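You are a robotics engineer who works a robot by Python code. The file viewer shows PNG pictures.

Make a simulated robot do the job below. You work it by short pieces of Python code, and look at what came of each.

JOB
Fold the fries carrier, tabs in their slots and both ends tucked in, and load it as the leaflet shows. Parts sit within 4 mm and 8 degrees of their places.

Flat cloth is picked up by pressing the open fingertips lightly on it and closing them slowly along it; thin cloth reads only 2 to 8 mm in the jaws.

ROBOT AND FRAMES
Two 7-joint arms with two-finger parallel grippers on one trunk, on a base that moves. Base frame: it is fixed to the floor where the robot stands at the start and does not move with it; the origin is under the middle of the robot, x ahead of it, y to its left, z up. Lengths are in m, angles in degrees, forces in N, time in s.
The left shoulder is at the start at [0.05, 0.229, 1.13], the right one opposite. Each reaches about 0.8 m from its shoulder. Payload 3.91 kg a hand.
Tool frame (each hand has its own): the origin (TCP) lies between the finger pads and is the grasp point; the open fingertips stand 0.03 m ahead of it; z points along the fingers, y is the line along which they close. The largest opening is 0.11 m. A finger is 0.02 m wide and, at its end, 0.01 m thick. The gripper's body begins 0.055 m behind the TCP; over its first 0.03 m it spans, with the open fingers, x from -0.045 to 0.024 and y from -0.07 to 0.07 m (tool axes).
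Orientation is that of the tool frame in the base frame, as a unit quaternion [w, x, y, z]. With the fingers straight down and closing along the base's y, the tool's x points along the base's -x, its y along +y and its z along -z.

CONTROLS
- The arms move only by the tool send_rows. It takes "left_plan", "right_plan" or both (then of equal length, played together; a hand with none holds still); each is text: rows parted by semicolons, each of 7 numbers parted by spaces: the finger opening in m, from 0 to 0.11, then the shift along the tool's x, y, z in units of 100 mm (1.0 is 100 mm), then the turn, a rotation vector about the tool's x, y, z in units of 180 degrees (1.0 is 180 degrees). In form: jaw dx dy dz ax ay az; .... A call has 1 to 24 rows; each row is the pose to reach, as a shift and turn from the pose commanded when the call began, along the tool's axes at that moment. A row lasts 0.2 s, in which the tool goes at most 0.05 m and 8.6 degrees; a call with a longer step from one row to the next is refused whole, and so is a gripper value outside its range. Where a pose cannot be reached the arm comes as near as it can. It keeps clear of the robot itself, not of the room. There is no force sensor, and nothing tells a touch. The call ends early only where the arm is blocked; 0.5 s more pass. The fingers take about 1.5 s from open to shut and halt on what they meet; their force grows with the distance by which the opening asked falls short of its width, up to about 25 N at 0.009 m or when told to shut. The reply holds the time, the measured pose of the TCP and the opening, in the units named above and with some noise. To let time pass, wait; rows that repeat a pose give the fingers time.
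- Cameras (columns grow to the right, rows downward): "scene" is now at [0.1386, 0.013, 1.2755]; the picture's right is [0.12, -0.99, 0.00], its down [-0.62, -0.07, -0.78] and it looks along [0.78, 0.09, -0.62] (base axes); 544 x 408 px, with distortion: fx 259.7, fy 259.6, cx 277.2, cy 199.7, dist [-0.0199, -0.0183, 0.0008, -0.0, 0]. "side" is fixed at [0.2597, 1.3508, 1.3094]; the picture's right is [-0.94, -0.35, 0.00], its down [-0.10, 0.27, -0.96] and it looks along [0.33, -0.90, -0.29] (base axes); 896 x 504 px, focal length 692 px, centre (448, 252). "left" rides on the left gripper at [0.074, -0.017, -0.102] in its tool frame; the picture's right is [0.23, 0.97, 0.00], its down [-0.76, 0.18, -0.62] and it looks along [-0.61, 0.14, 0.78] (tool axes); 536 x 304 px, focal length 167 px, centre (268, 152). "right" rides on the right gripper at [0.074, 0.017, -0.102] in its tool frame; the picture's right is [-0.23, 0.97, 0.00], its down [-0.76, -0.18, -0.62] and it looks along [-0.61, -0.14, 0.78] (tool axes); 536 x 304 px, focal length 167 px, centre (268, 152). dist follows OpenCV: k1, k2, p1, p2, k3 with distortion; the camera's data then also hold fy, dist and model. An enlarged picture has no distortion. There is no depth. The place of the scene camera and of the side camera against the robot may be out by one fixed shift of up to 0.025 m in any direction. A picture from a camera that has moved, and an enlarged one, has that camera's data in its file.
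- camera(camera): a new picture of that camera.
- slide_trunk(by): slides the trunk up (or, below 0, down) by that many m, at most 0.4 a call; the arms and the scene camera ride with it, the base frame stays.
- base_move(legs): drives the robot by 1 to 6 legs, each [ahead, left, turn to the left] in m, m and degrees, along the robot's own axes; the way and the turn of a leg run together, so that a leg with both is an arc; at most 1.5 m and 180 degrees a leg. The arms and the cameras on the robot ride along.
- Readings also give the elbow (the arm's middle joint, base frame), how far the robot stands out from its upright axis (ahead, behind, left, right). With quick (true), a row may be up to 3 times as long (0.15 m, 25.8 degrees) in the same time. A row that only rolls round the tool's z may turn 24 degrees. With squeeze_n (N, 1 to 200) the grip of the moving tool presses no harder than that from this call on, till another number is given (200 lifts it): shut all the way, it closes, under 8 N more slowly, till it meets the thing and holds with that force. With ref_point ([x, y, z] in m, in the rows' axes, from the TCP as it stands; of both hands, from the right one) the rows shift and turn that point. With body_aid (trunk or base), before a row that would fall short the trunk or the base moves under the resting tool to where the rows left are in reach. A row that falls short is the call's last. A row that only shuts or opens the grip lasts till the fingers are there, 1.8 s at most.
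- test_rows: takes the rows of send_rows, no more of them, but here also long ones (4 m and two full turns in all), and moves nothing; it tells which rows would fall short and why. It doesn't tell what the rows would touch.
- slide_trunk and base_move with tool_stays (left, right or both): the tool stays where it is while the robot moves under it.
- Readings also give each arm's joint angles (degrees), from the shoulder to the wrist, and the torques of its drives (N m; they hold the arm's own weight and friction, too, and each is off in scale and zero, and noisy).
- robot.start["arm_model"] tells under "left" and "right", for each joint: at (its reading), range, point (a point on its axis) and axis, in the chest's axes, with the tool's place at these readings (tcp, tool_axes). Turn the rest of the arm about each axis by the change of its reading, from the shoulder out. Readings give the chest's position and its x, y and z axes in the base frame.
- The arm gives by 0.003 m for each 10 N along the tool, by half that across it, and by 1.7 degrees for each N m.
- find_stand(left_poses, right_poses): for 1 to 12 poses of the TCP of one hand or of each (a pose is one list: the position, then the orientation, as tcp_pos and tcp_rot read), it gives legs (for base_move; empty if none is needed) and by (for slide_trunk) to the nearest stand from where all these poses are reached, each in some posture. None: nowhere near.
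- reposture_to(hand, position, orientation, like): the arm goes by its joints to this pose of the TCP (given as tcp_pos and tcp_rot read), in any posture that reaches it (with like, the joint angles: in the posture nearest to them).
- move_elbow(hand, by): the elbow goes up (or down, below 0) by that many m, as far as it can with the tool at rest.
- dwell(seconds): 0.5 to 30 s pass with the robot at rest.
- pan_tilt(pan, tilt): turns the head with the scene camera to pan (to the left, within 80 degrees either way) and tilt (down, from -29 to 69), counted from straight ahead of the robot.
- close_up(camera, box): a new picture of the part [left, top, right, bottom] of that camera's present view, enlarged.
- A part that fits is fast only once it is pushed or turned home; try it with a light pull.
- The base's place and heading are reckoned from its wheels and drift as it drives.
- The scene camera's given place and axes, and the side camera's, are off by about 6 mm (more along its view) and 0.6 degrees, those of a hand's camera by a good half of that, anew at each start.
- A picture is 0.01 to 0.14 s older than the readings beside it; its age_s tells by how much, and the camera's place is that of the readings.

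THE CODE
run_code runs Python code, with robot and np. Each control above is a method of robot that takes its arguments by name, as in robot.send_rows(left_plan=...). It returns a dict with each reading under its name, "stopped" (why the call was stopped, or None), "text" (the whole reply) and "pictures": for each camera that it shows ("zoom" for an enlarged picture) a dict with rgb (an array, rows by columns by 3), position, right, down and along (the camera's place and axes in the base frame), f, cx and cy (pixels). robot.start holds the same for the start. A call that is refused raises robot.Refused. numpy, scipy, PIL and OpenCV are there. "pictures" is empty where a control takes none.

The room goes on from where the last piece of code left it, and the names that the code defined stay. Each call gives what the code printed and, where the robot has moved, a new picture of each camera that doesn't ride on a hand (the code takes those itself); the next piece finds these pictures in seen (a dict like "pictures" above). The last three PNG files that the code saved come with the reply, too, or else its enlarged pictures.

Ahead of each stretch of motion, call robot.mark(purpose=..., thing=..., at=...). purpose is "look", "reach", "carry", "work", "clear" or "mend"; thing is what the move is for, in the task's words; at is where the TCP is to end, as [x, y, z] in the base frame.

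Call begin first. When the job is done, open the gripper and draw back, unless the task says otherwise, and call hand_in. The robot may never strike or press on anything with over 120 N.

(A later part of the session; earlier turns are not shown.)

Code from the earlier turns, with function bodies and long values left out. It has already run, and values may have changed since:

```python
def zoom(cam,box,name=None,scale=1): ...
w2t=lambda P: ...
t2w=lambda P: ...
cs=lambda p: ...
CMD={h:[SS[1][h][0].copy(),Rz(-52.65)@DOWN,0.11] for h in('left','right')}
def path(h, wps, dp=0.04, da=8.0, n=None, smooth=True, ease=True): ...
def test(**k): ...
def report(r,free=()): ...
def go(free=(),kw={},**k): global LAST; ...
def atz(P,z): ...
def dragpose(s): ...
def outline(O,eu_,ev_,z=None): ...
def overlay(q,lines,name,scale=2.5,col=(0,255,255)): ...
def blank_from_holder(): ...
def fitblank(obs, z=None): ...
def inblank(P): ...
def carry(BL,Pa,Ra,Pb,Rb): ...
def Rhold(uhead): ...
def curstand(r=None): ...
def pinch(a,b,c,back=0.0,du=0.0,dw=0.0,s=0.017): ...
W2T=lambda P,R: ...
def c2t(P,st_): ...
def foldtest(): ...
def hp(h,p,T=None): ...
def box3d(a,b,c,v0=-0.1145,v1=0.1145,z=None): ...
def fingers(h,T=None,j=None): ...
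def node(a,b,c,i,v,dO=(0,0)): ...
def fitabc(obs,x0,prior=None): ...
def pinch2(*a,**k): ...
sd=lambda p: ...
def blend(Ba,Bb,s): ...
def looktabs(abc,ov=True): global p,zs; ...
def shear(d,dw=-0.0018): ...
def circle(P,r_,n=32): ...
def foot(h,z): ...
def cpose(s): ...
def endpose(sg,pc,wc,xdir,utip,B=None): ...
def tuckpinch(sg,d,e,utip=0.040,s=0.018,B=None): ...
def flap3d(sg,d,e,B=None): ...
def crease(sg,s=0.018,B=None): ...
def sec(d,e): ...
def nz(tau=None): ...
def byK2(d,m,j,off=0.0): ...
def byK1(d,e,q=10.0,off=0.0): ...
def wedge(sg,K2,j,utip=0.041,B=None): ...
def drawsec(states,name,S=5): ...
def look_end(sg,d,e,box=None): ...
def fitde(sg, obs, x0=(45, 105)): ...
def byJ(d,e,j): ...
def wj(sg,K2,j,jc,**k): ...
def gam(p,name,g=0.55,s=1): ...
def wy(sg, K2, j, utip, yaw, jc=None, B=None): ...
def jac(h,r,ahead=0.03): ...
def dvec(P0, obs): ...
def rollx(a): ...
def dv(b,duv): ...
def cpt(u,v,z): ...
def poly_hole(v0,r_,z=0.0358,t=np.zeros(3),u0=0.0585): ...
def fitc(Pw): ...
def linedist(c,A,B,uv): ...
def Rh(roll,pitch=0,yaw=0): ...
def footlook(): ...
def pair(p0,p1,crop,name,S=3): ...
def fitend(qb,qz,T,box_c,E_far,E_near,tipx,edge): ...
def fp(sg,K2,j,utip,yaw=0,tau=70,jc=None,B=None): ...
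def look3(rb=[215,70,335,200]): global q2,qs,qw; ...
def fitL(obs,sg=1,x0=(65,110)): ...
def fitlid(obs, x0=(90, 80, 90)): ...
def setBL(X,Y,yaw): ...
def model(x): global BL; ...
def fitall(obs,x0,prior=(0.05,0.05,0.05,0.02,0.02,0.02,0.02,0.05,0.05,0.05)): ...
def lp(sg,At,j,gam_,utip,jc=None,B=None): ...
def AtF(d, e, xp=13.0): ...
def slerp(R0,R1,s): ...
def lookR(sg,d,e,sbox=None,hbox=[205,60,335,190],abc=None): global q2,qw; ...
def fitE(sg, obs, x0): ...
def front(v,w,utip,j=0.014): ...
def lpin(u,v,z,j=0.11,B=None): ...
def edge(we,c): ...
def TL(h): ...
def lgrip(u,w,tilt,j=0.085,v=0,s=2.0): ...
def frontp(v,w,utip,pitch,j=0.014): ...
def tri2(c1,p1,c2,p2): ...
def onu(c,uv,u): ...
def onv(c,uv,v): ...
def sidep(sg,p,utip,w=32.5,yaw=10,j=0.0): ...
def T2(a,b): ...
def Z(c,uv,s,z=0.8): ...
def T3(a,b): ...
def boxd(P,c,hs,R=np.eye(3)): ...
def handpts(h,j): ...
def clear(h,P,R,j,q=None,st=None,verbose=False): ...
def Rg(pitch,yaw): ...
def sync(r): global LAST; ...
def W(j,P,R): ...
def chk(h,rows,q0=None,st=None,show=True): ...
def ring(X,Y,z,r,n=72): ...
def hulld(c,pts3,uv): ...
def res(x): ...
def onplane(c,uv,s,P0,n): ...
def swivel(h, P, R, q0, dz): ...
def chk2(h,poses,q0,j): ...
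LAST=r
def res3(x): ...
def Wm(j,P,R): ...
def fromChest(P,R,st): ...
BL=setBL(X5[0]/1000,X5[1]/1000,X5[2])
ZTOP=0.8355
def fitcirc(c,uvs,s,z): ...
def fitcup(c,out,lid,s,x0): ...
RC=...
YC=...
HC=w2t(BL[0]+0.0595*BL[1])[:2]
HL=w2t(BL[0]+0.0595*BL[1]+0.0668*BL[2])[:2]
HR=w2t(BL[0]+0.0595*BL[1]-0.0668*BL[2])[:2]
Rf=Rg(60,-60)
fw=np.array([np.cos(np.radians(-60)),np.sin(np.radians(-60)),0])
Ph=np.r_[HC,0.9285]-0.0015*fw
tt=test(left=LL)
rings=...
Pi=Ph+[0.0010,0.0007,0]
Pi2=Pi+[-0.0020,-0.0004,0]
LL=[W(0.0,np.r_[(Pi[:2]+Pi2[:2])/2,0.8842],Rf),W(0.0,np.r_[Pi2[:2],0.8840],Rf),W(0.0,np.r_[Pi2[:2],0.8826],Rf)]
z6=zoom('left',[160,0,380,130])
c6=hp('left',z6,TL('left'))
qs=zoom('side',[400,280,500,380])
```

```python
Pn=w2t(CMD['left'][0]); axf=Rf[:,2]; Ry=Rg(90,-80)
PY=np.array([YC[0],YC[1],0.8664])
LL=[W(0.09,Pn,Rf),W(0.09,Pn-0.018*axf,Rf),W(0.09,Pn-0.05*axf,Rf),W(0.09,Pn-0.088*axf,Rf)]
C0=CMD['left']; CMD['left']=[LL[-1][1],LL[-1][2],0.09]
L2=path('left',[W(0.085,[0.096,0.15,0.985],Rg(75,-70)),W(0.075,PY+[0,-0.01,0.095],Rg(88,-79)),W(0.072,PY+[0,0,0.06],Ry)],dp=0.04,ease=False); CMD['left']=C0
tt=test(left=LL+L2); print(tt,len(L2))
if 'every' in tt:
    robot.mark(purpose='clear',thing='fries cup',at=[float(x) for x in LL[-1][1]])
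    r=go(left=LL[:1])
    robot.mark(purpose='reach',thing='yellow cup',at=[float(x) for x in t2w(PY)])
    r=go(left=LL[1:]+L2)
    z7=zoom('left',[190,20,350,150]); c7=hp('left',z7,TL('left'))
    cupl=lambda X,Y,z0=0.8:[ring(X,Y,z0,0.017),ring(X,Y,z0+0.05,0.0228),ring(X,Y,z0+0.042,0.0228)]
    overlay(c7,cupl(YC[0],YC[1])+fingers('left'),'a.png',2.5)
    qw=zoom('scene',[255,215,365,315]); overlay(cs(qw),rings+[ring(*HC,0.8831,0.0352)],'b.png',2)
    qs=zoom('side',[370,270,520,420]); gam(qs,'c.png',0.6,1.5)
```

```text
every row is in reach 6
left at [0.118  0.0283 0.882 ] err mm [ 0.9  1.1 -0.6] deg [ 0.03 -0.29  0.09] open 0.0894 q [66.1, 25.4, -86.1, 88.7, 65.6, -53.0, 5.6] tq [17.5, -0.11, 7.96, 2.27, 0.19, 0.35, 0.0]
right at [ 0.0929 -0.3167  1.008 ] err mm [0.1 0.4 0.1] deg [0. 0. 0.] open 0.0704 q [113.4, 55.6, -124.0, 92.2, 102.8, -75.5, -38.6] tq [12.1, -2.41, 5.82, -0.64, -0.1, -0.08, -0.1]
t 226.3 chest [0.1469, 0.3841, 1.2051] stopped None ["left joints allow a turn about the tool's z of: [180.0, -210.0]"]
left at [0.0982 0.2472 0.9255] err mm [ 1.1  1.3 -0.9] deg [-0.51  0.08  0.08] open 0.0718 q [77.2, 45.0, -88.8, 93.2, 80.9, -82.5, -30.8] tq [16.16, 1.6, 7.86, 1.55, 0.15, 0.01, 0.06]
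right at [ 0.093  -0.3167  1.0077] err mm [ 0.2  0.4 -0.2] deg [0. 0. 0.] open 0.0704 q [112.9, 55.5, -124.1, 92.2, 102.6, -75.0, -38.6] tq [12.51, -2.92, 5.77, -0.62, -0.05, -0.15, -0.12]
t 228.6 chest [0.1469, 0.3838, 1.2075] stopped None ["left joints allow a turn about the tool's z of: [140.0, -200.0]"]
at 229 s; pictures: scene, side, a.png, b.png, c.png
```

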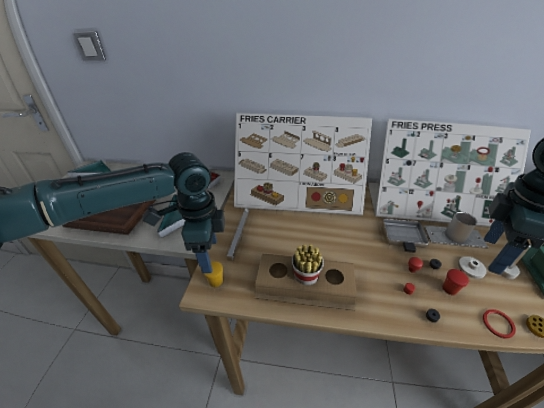

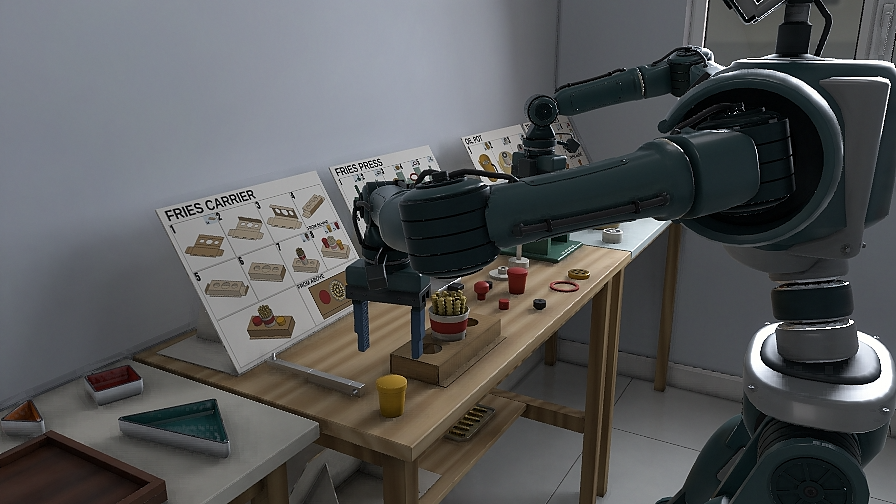

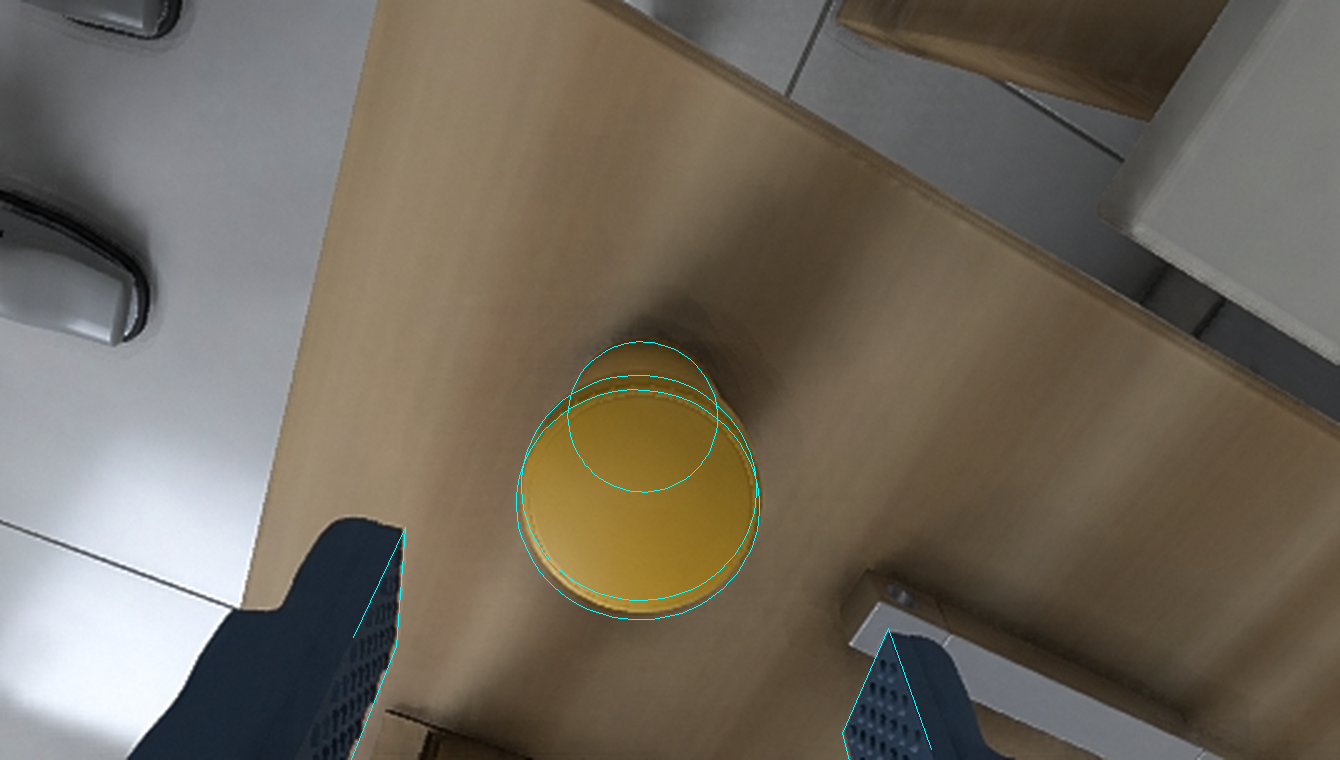

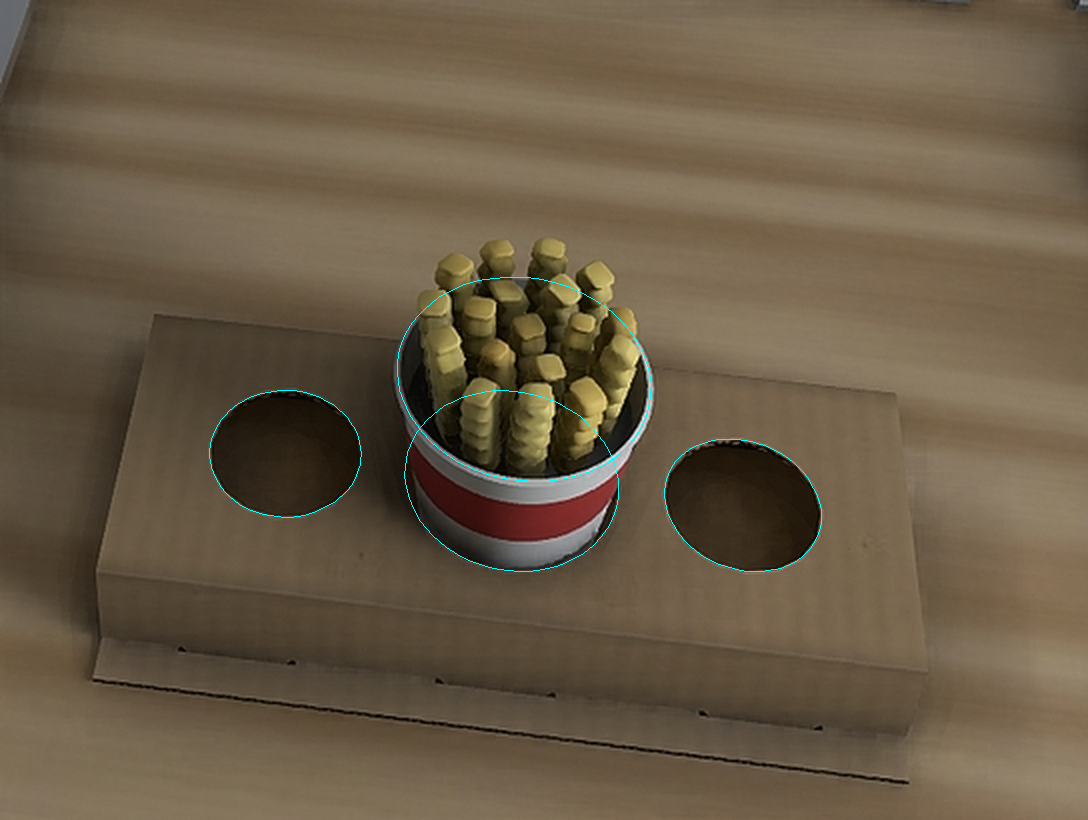

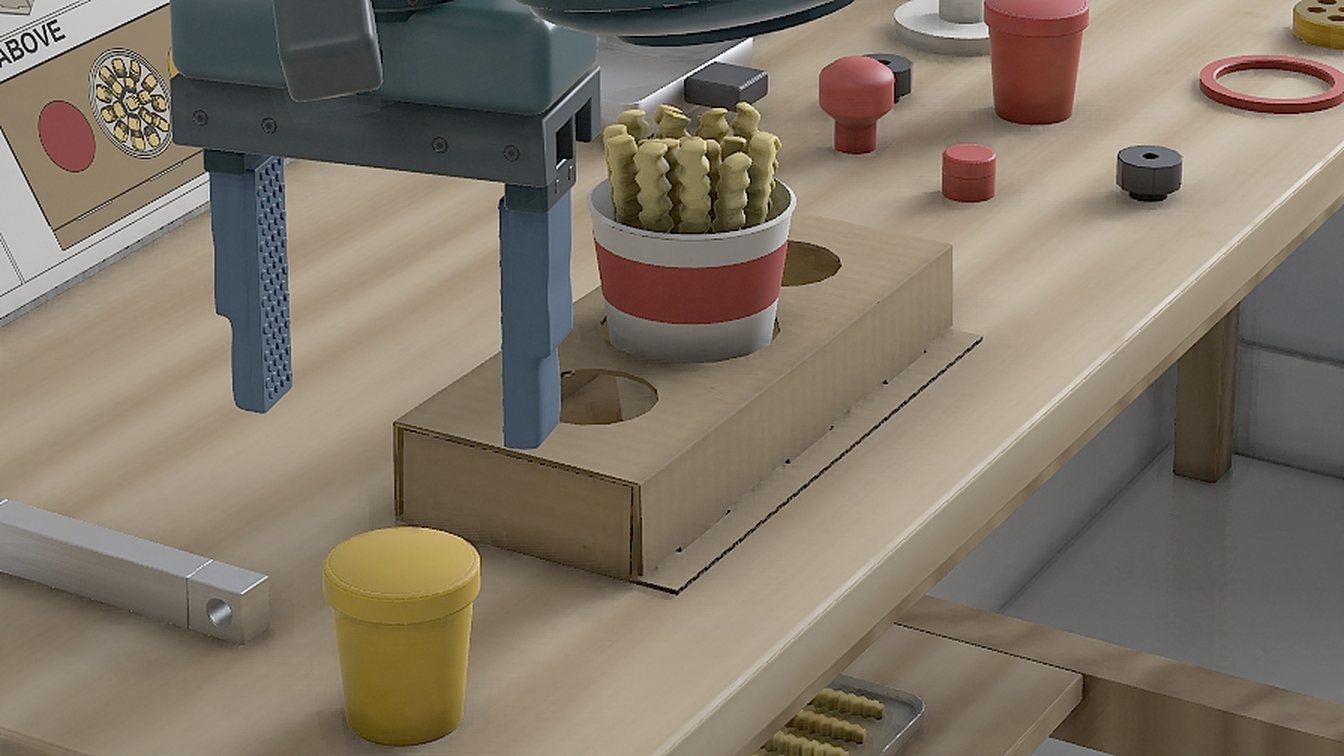

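```python
PYc=np.array([0.0966,0.2453,0.8670])
LL=[W(0.070,PYc+[0,0,0.045],Ry),W(0.068,PYc+[0,0,0.022],Ry),W(0.066,PYc+[0,0,0.006],Ry),W(0.064,PYc,Ry)]
r=go(left=LL)
PYm=w2t(r['left_tcp_pos'])
z7=zoom('left',[190,50,350,180]); c7=hp('left',z7,TL('left')); overlay(c7,cupl(YC[0],YC[1])+fingers('left'),'a.png',2.5)
if np.linalg.norm(PYm[:2]-YC[:2])<0.003:
    r=go(left=[W(0.0,PYc,Ry)],kw=dict(squeeze_n=10))
    z8=zoom('left',[190,50,350,180]); c8=hp('left',z8,TL('left')); PYm=w2t(r['left_tcp_pos']); overlay(c8,cupl(PYm[0],PYm[1])+fingers('left'),'b.png',2.5)
qs=zoom('side',[345,340,445,430]); gam(qs,'c.png',0.6,1.5)
```

```text
left at [0.0966 0.2461 0.8662] err mm [ 0.   0.8 -0.8] deg [-0.25  0.04  0.08] open 0.064 q [71.3, 42.9, -90.6, 89.1, 76.5, -76.4, -31.6] tq [16.09, 1.2, 7.91, 1.16, 0.11, 0.0, 0.05]
right at [ 0.0929 -0.3166  1.008 ] err mm [0.1 0.5 0.1] deg [0. 0. 0.] open 0.0704 q [113.0, 55.5, -124.1, 92.2, 102.6, -75.0, -38.6] tq [12.19, -2.58, 5.8, -0.71, -0.1, -0.07, -0.1]
t 229.9 chest [0.1468, 0.3839, 1.2075] stopped None ["left joints allow a turn about the tool's z of: [140.0, -210.0]"]
left at [0.0967 0.246  0.8661] err mm [ 0.1  0.7 -0.9] deg [-0.25  0.04  0.08] open 0.0445 q [71.3, 42.9, -90.6, 89.1, 76.4, -76.4, -31.6] tq [16.64, 1.05, 7.64, 1.04, 0.23, -0.08, 0.01]
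right at [ 0.0929 -0.3166  1.008 ] err mm [0.1 0.5 0.1] deg [0. 0. 0.] open 0.0704 q [113.0, 55.5, -124.1, 92.2, 102.6, -75.0, -38.6] tq [12.29, -2.62, 5.83, -0.63, -0.11, -0.08, -0.1]
t 231.5 chest [0.1468, 0.3839, 1.2075] stopped None ["left joints allow a turn about the tool's z of: [140.0, -210.0]"]
at 232 s; pictures: scene, side, a.png, b.png, c.png
```

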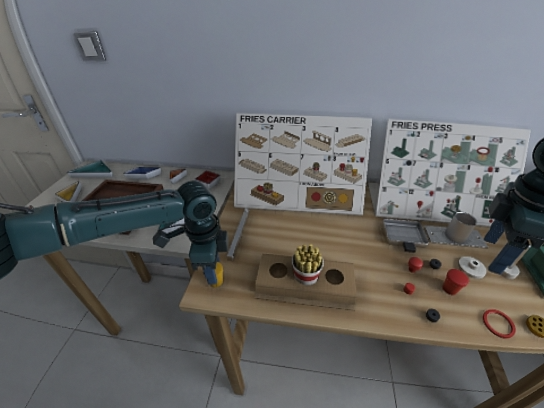

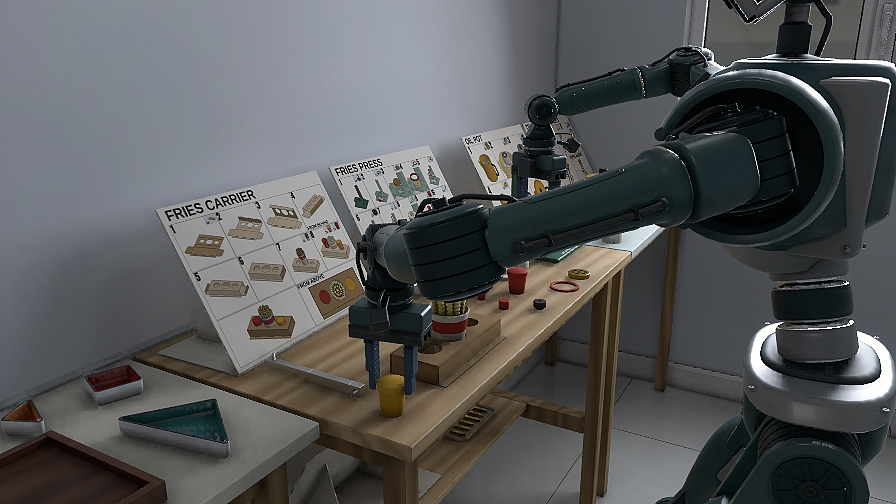

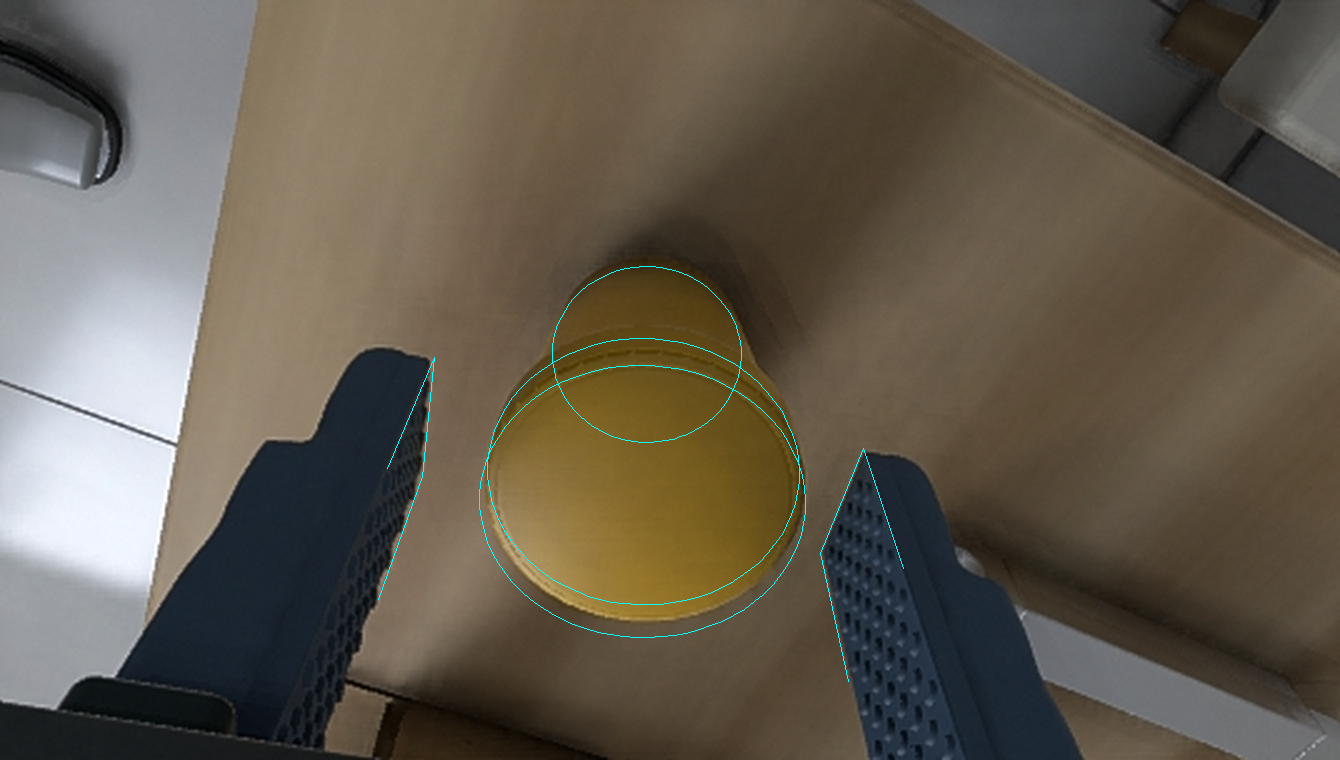

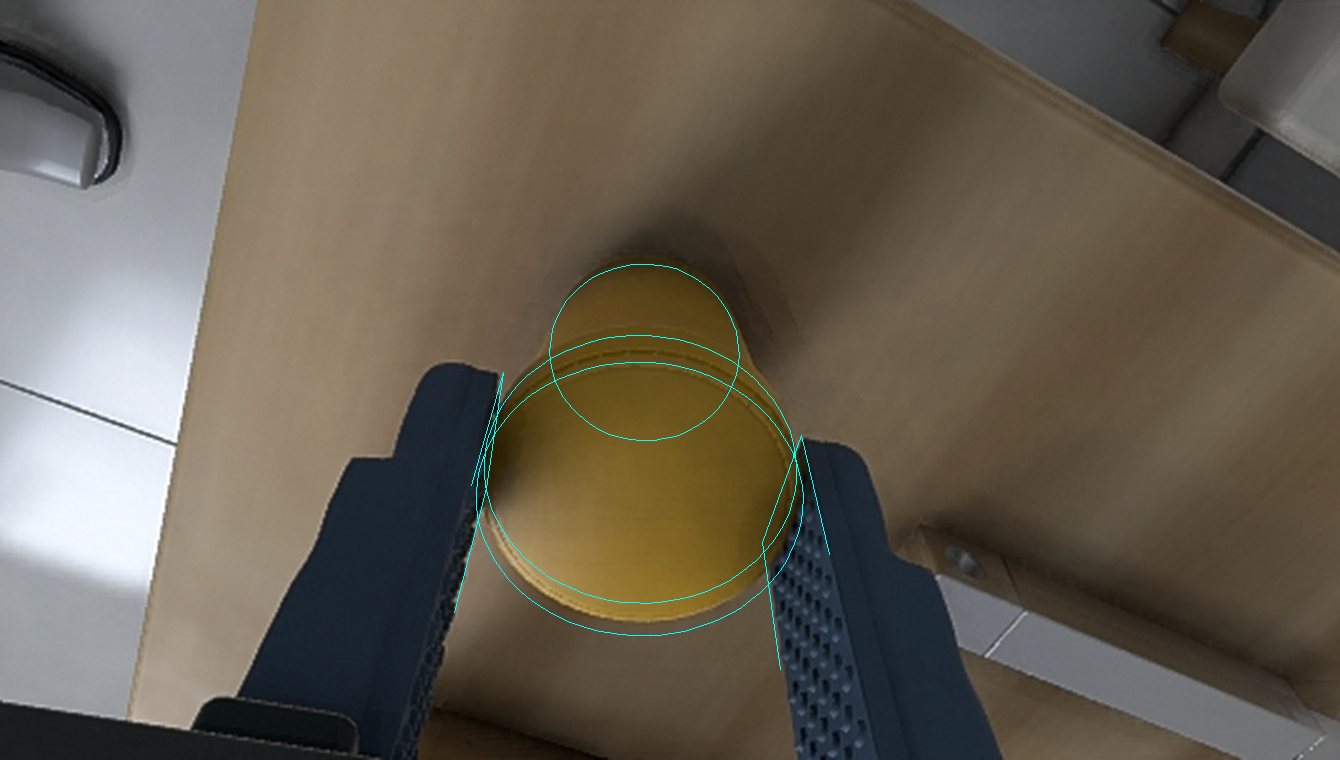

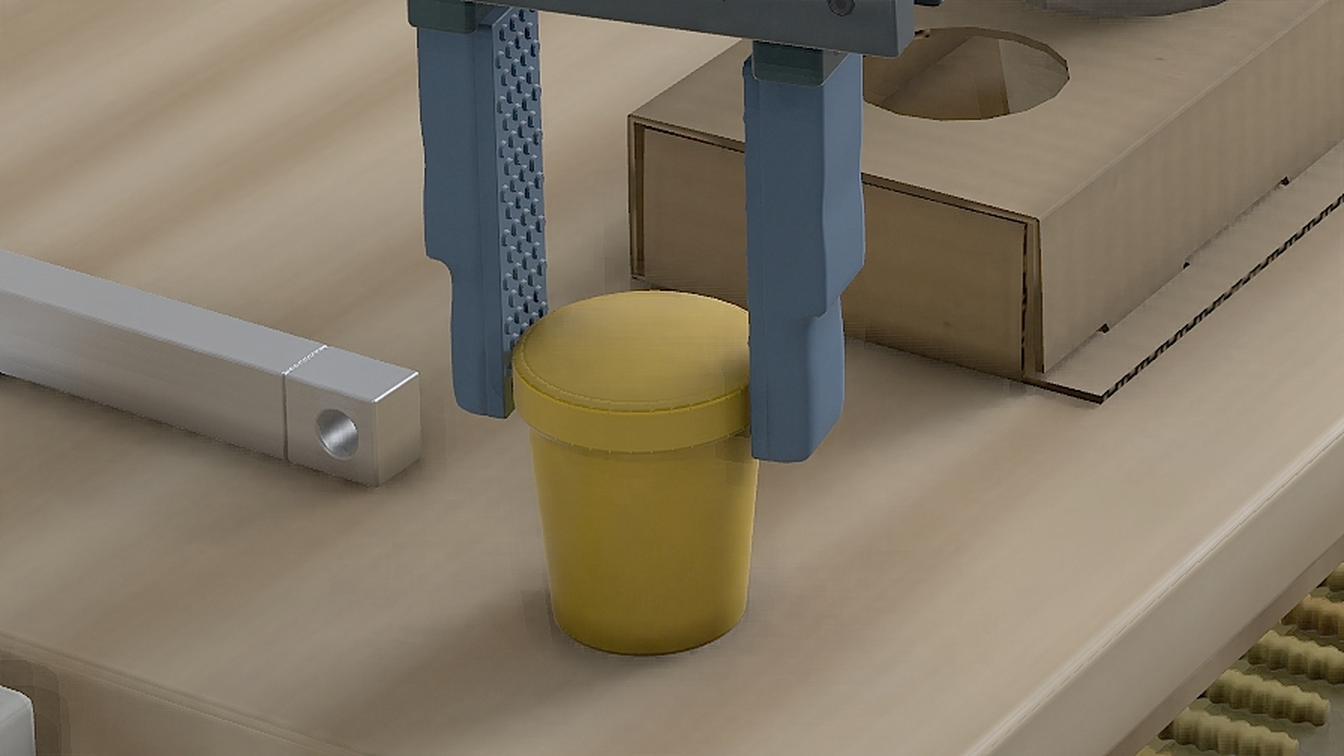

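```python
offY=0.0012*Ry[:,0]
Ph=np.r_[HR,0.910]-offY
LL=path('left',[W(0.0,PYc+[0,-0.002,0.035],Ry),W(0.0,[0.104,0.16,0.975],Ry),W(0.0,[0.112,0.07,1.008],Ry),W(0.0,[0.116,-0.01,1.008],Ry),W(0.0,Ph+[0,-0.003,0.08],Ry),W(0.0,Ph+[0,-0.001,0.03],Ry),W(0.0,Ph,Ry)],dp=0.036)
Rr_=Rg(90,80); PR=np.array([RC[0],RC[1],0.8664])
RR=path('right',[W(0.072,PR+[0,0,0.06],Rr_)],dp=0.02)
for j,P,R in LL:
    p_=w2t(P); d=np.linalg.norm(p_[:2]-HC); print(p_.round(3),'bottom',round(p_[2]-0.0662,3),'dist',round(d,3))
RR=[(CMD['right'][2],CMD['right'][0],CMD['right'][1])]*(len(LL)-len(RR))+RR
print(test(left=LL,right=RR))
```

```text
[0.097 0.244 0.885] bottom 0.818 dist 0.22
[0.098 0.231 0.913] bottom 0.846 dist 0.207
[0.1   0.206 0.935] bottom 0.869 dist 0.181
[0.102 0.18  0.957] bottom 0.891 dist 0.155
[0.105 0.153 0.977] bottom 0.911 dist 0.128
[0.107 0.122 0.989] bottom 0.923 dist 0.097
[0.11  0.09  1.001] bottom 0.934 dist 0.065
[0.113 0.056 1.008] bottom 0.942 dist 0.031
[0.114 0.022 1.008] bottom 0.942 dist 0.006
[ 0.116 -0.012  1.007] bottom 0.941 dist 0.037
[ 0.117 -0.041  0.992] bottom 0.926 dist 0.066
[ 0.118 -0.044  0.961] bottom 0.895 dist 0.07
[ 0.118 -0.043  0.928] bottom 0.861 dist 0.069
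[ 0.118 -0.042  0.91 ] bottom 0.844 dist 0.068
every row is in reach
at 232 s; pictures: scene, side
```

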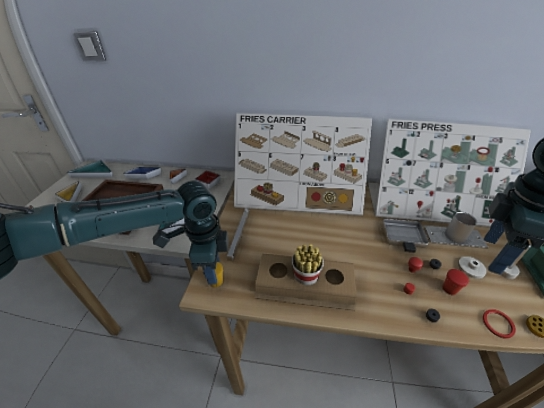

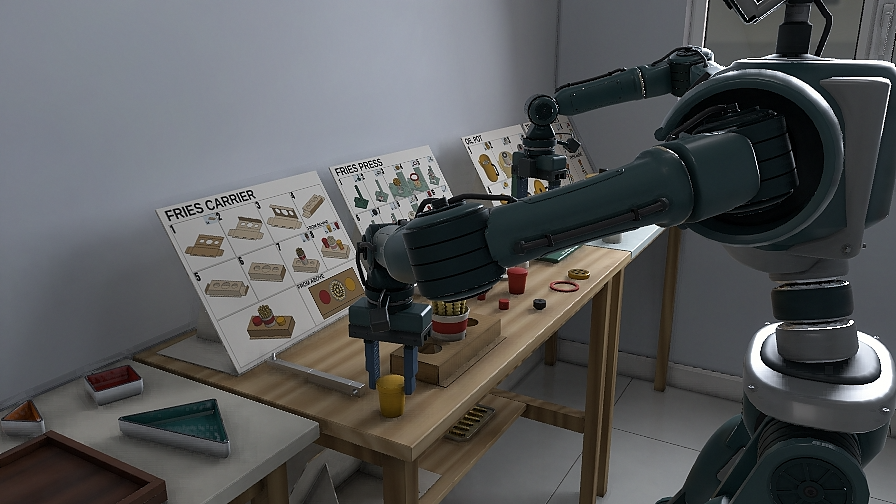

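```python
robot.mark(purpose='carry',thing='yellow cup: into the right hole',at=[float(x) for x in t2w(np.r_[HR,0.868])])
r=go(left=LL,right=RR)
Pt=w2t(LAST['left_tcp_pos'])+offY; cup=cupl(Pt[0],Pt[1],Pt[2]-0.0662)
qw=zoom('scene',[295,230,375,300]); overlay(cs(qw),rings+cup,'b.png',2)
z9=zoom('left',[190,50,350,180]); overlay(hp('left',z9,TL('left')),rings+cup,'c.png',2.5)
zr=zoom('right',[190,20,350,150]); overlay(hp('right',zr,TL('right')),cupl(RC[0],RC[1])+fingers('right'),'a.png',2.5)
```

```text
left at [ 0.1187 -0.0428  0.9086] err mm [ 1.2 -0.5 -1.4] deg [-0.25  0.04  0.08] open 0.0446 q [77.2, -4.5, -90.5, 55.8, 79.2, -83.0, -18.5] tq [18.96, -0.74, 6.45, 1.34, 0.12, -0.02, 0.08]
right at [ 0.135  -0.3261  0.9276] err mm [-0.4  0.4  1.2] deg [ 0.08 -0.08  0.31] open 0.0714 q [99.4, 47.9, -122.6, 76.9, 102.9, -66.6, -56.2] tq [14.57, -0.19, 5.11, -0.4, -0.2, 0.02, -0.06]
t 234.8 chest [0.1474, 0.3841, 1.2068] stopped None ["left joints allow a turn about the tool's z of: [150.0, -190.0]", "right joints allow a turn about the tool's z of: [230.0, -110.0]"]
at 235 s; pictures: scene, side, b.png, c.png, a.png
```

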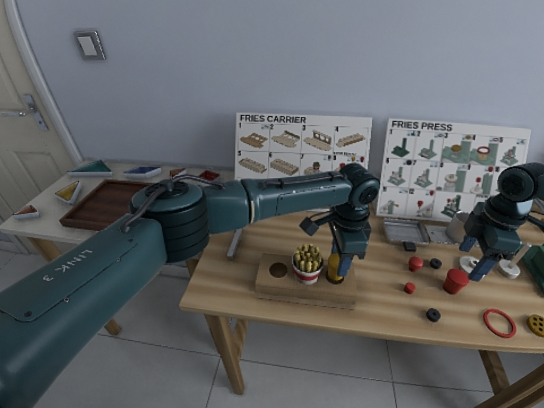

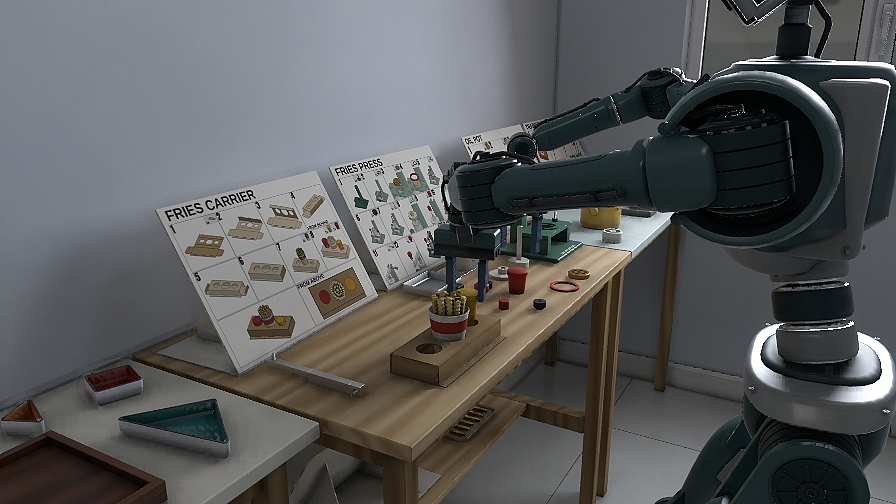

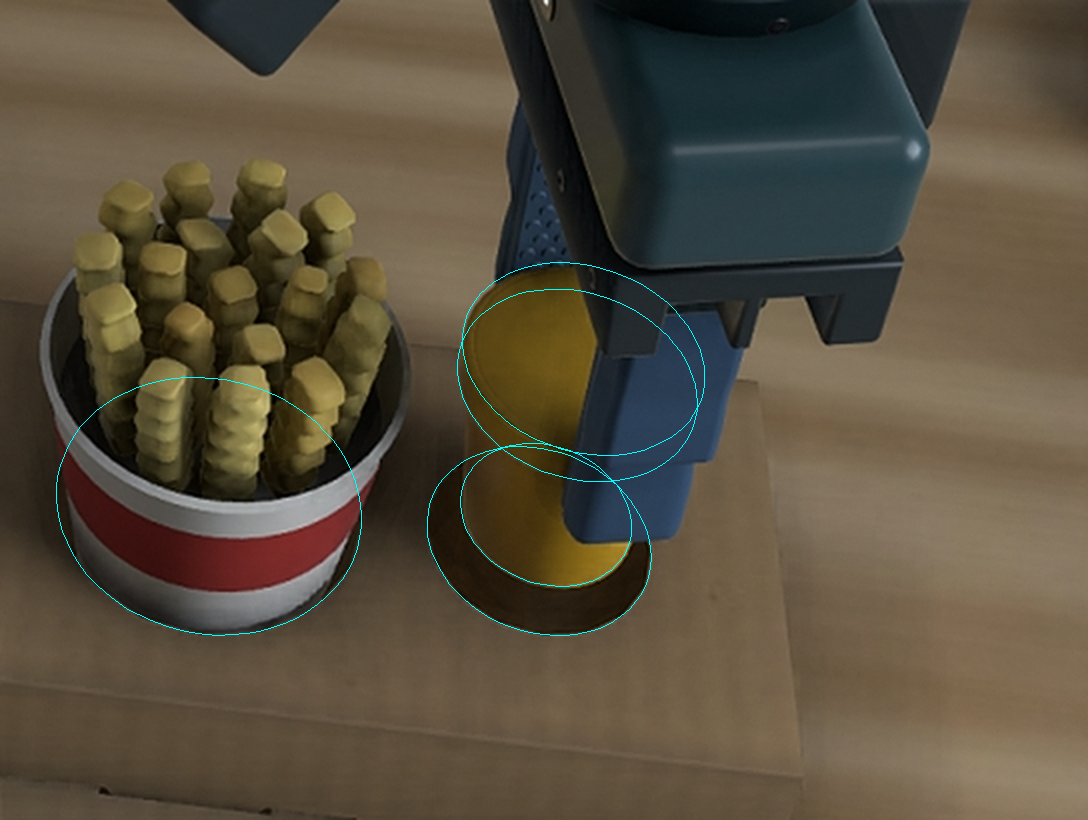

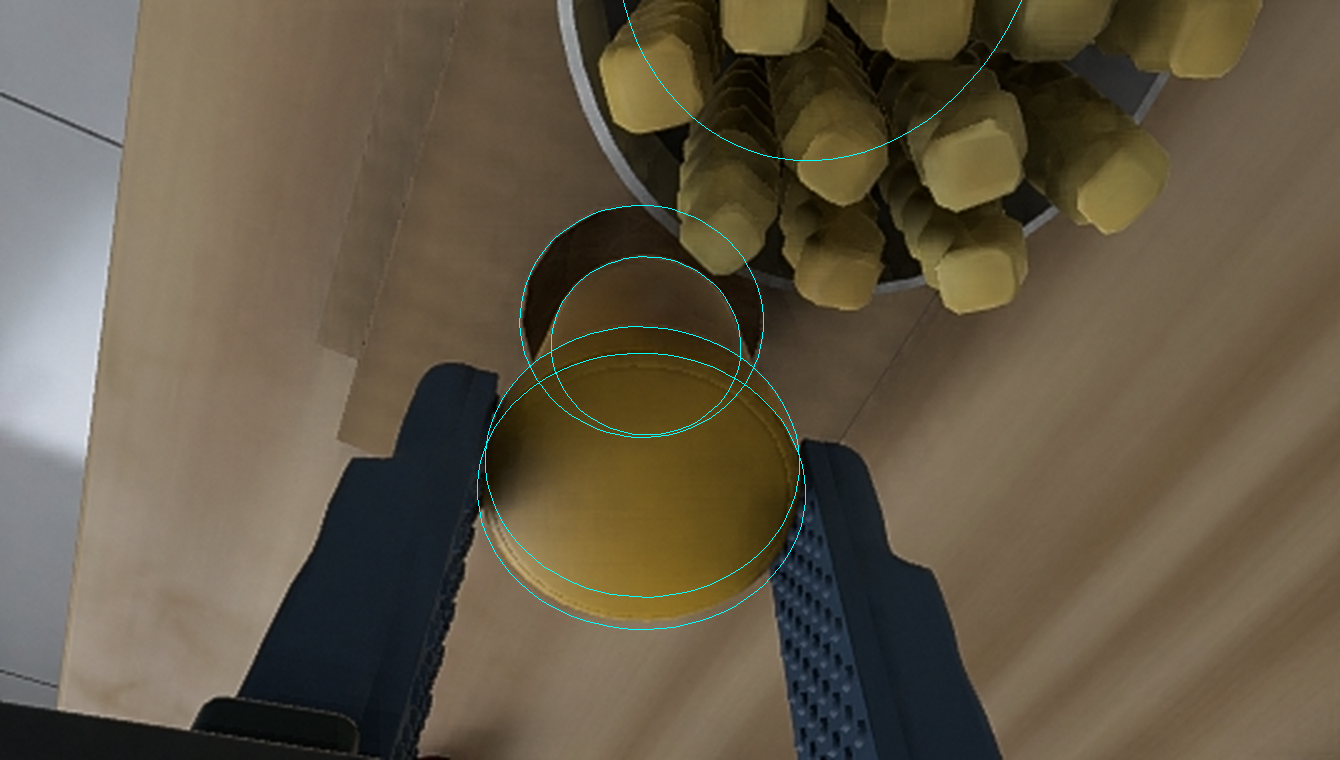

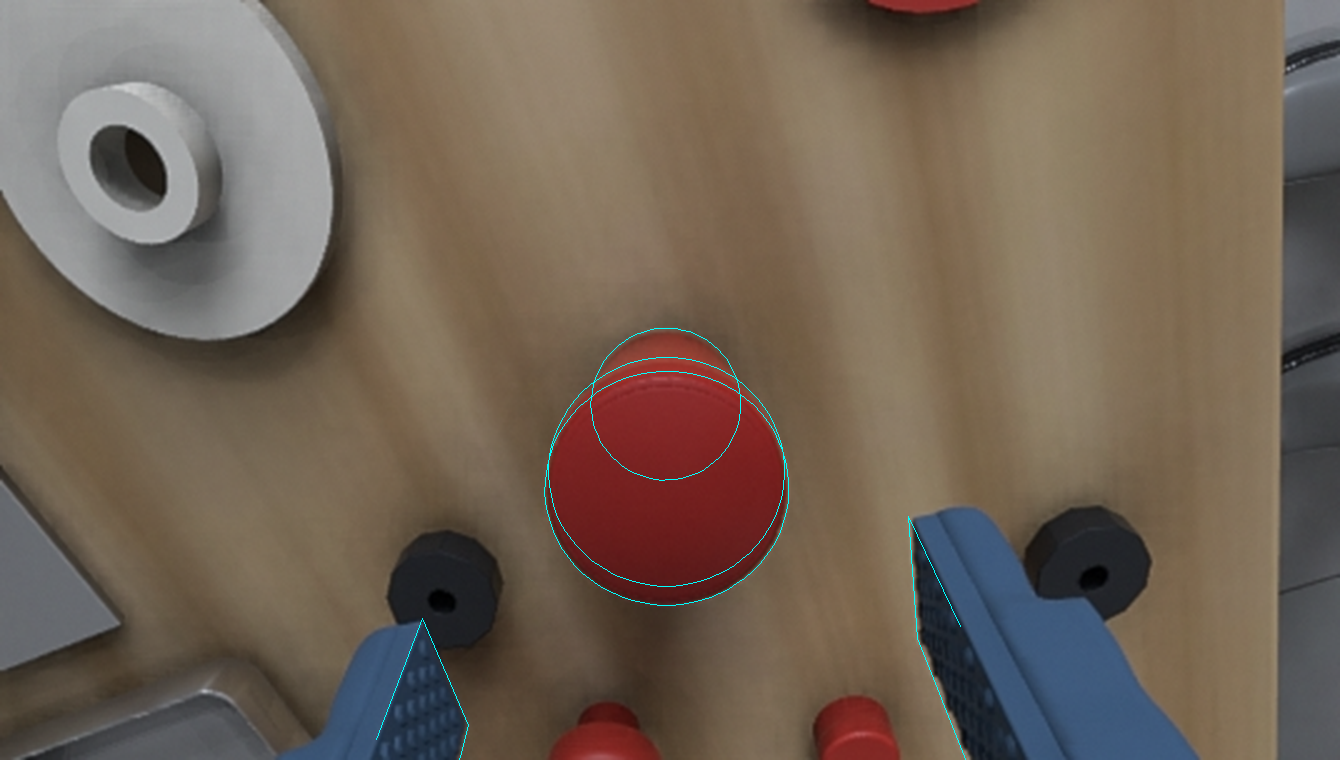

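```python
Pi=Ph+[-0.0012,0.0004,0]
LL=[W(0.0,np.r_[Pi[:2],z_],Ry) for z_ in (0.904,0.892,0.880,0.8725,0.8686)]
PRc=np.array([RC[0]+0.0004,RC[1]-0.0002,0.8655])
RR=[W(j_,PRc+[0,0,dz],Rr_) for j_,dz in ((0.071,0.05),(0.069,0.032),(0.067,0.015),(0.065,0.005),(0.064,0))]
r=go(left=LL,right=RR)
qw=zoom('scene',[295,230,375,300]); overlay(cs(qw),rings+cupl(*HR,0.8016),'b.png',2)
z9=zoom('left',[190,50,350,180]); overlay(hp('left',z9,TL('left')),rings+cupl(*HR,0.8016),'c.png',2.5)
zr=zoom('right',[190,50,350,180]); overlay(hp('right',zr,TL('right')),cupl(RC[0],RC[1])+fingers('right'),'a.png',2.5)
```

```text
left at [ 0.1167 -0.0433  0.8688] err mm [ 0.4 -1.5  0.2] deg [-0.32 -0.05  0.08] open 0.0446 q [74.1, -5.8, -93.5, 52.1, 78.7, -78.6, -20.0] tq [18.91, -0.74, 5.8, 0.91, 0.22, -0.15, 0.01]
right at [ 0.1346 -0.3267  0.8659] err mm [-1.2 -0.   0.4] deg [ 0.16 -0.    0.22] open 0.0644 q [92.2, 44.8, -124.1, 72.0, 103.0, -59.8, -57.4] tq [14.88, 0.25, 4.7, -0.47, -0.16, -0.08, -0.07]
t 236.4 chest [0.1478, 0.3832, 1.205] stopped None ["left joints allow a turn about the tool's z of: [150.0, -190.0]", "right joints allow a turn about the tool's z of: [230.0, -110.0]"]
at 236 s; pictures: scene, side, b.png, c.png, a.png
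```

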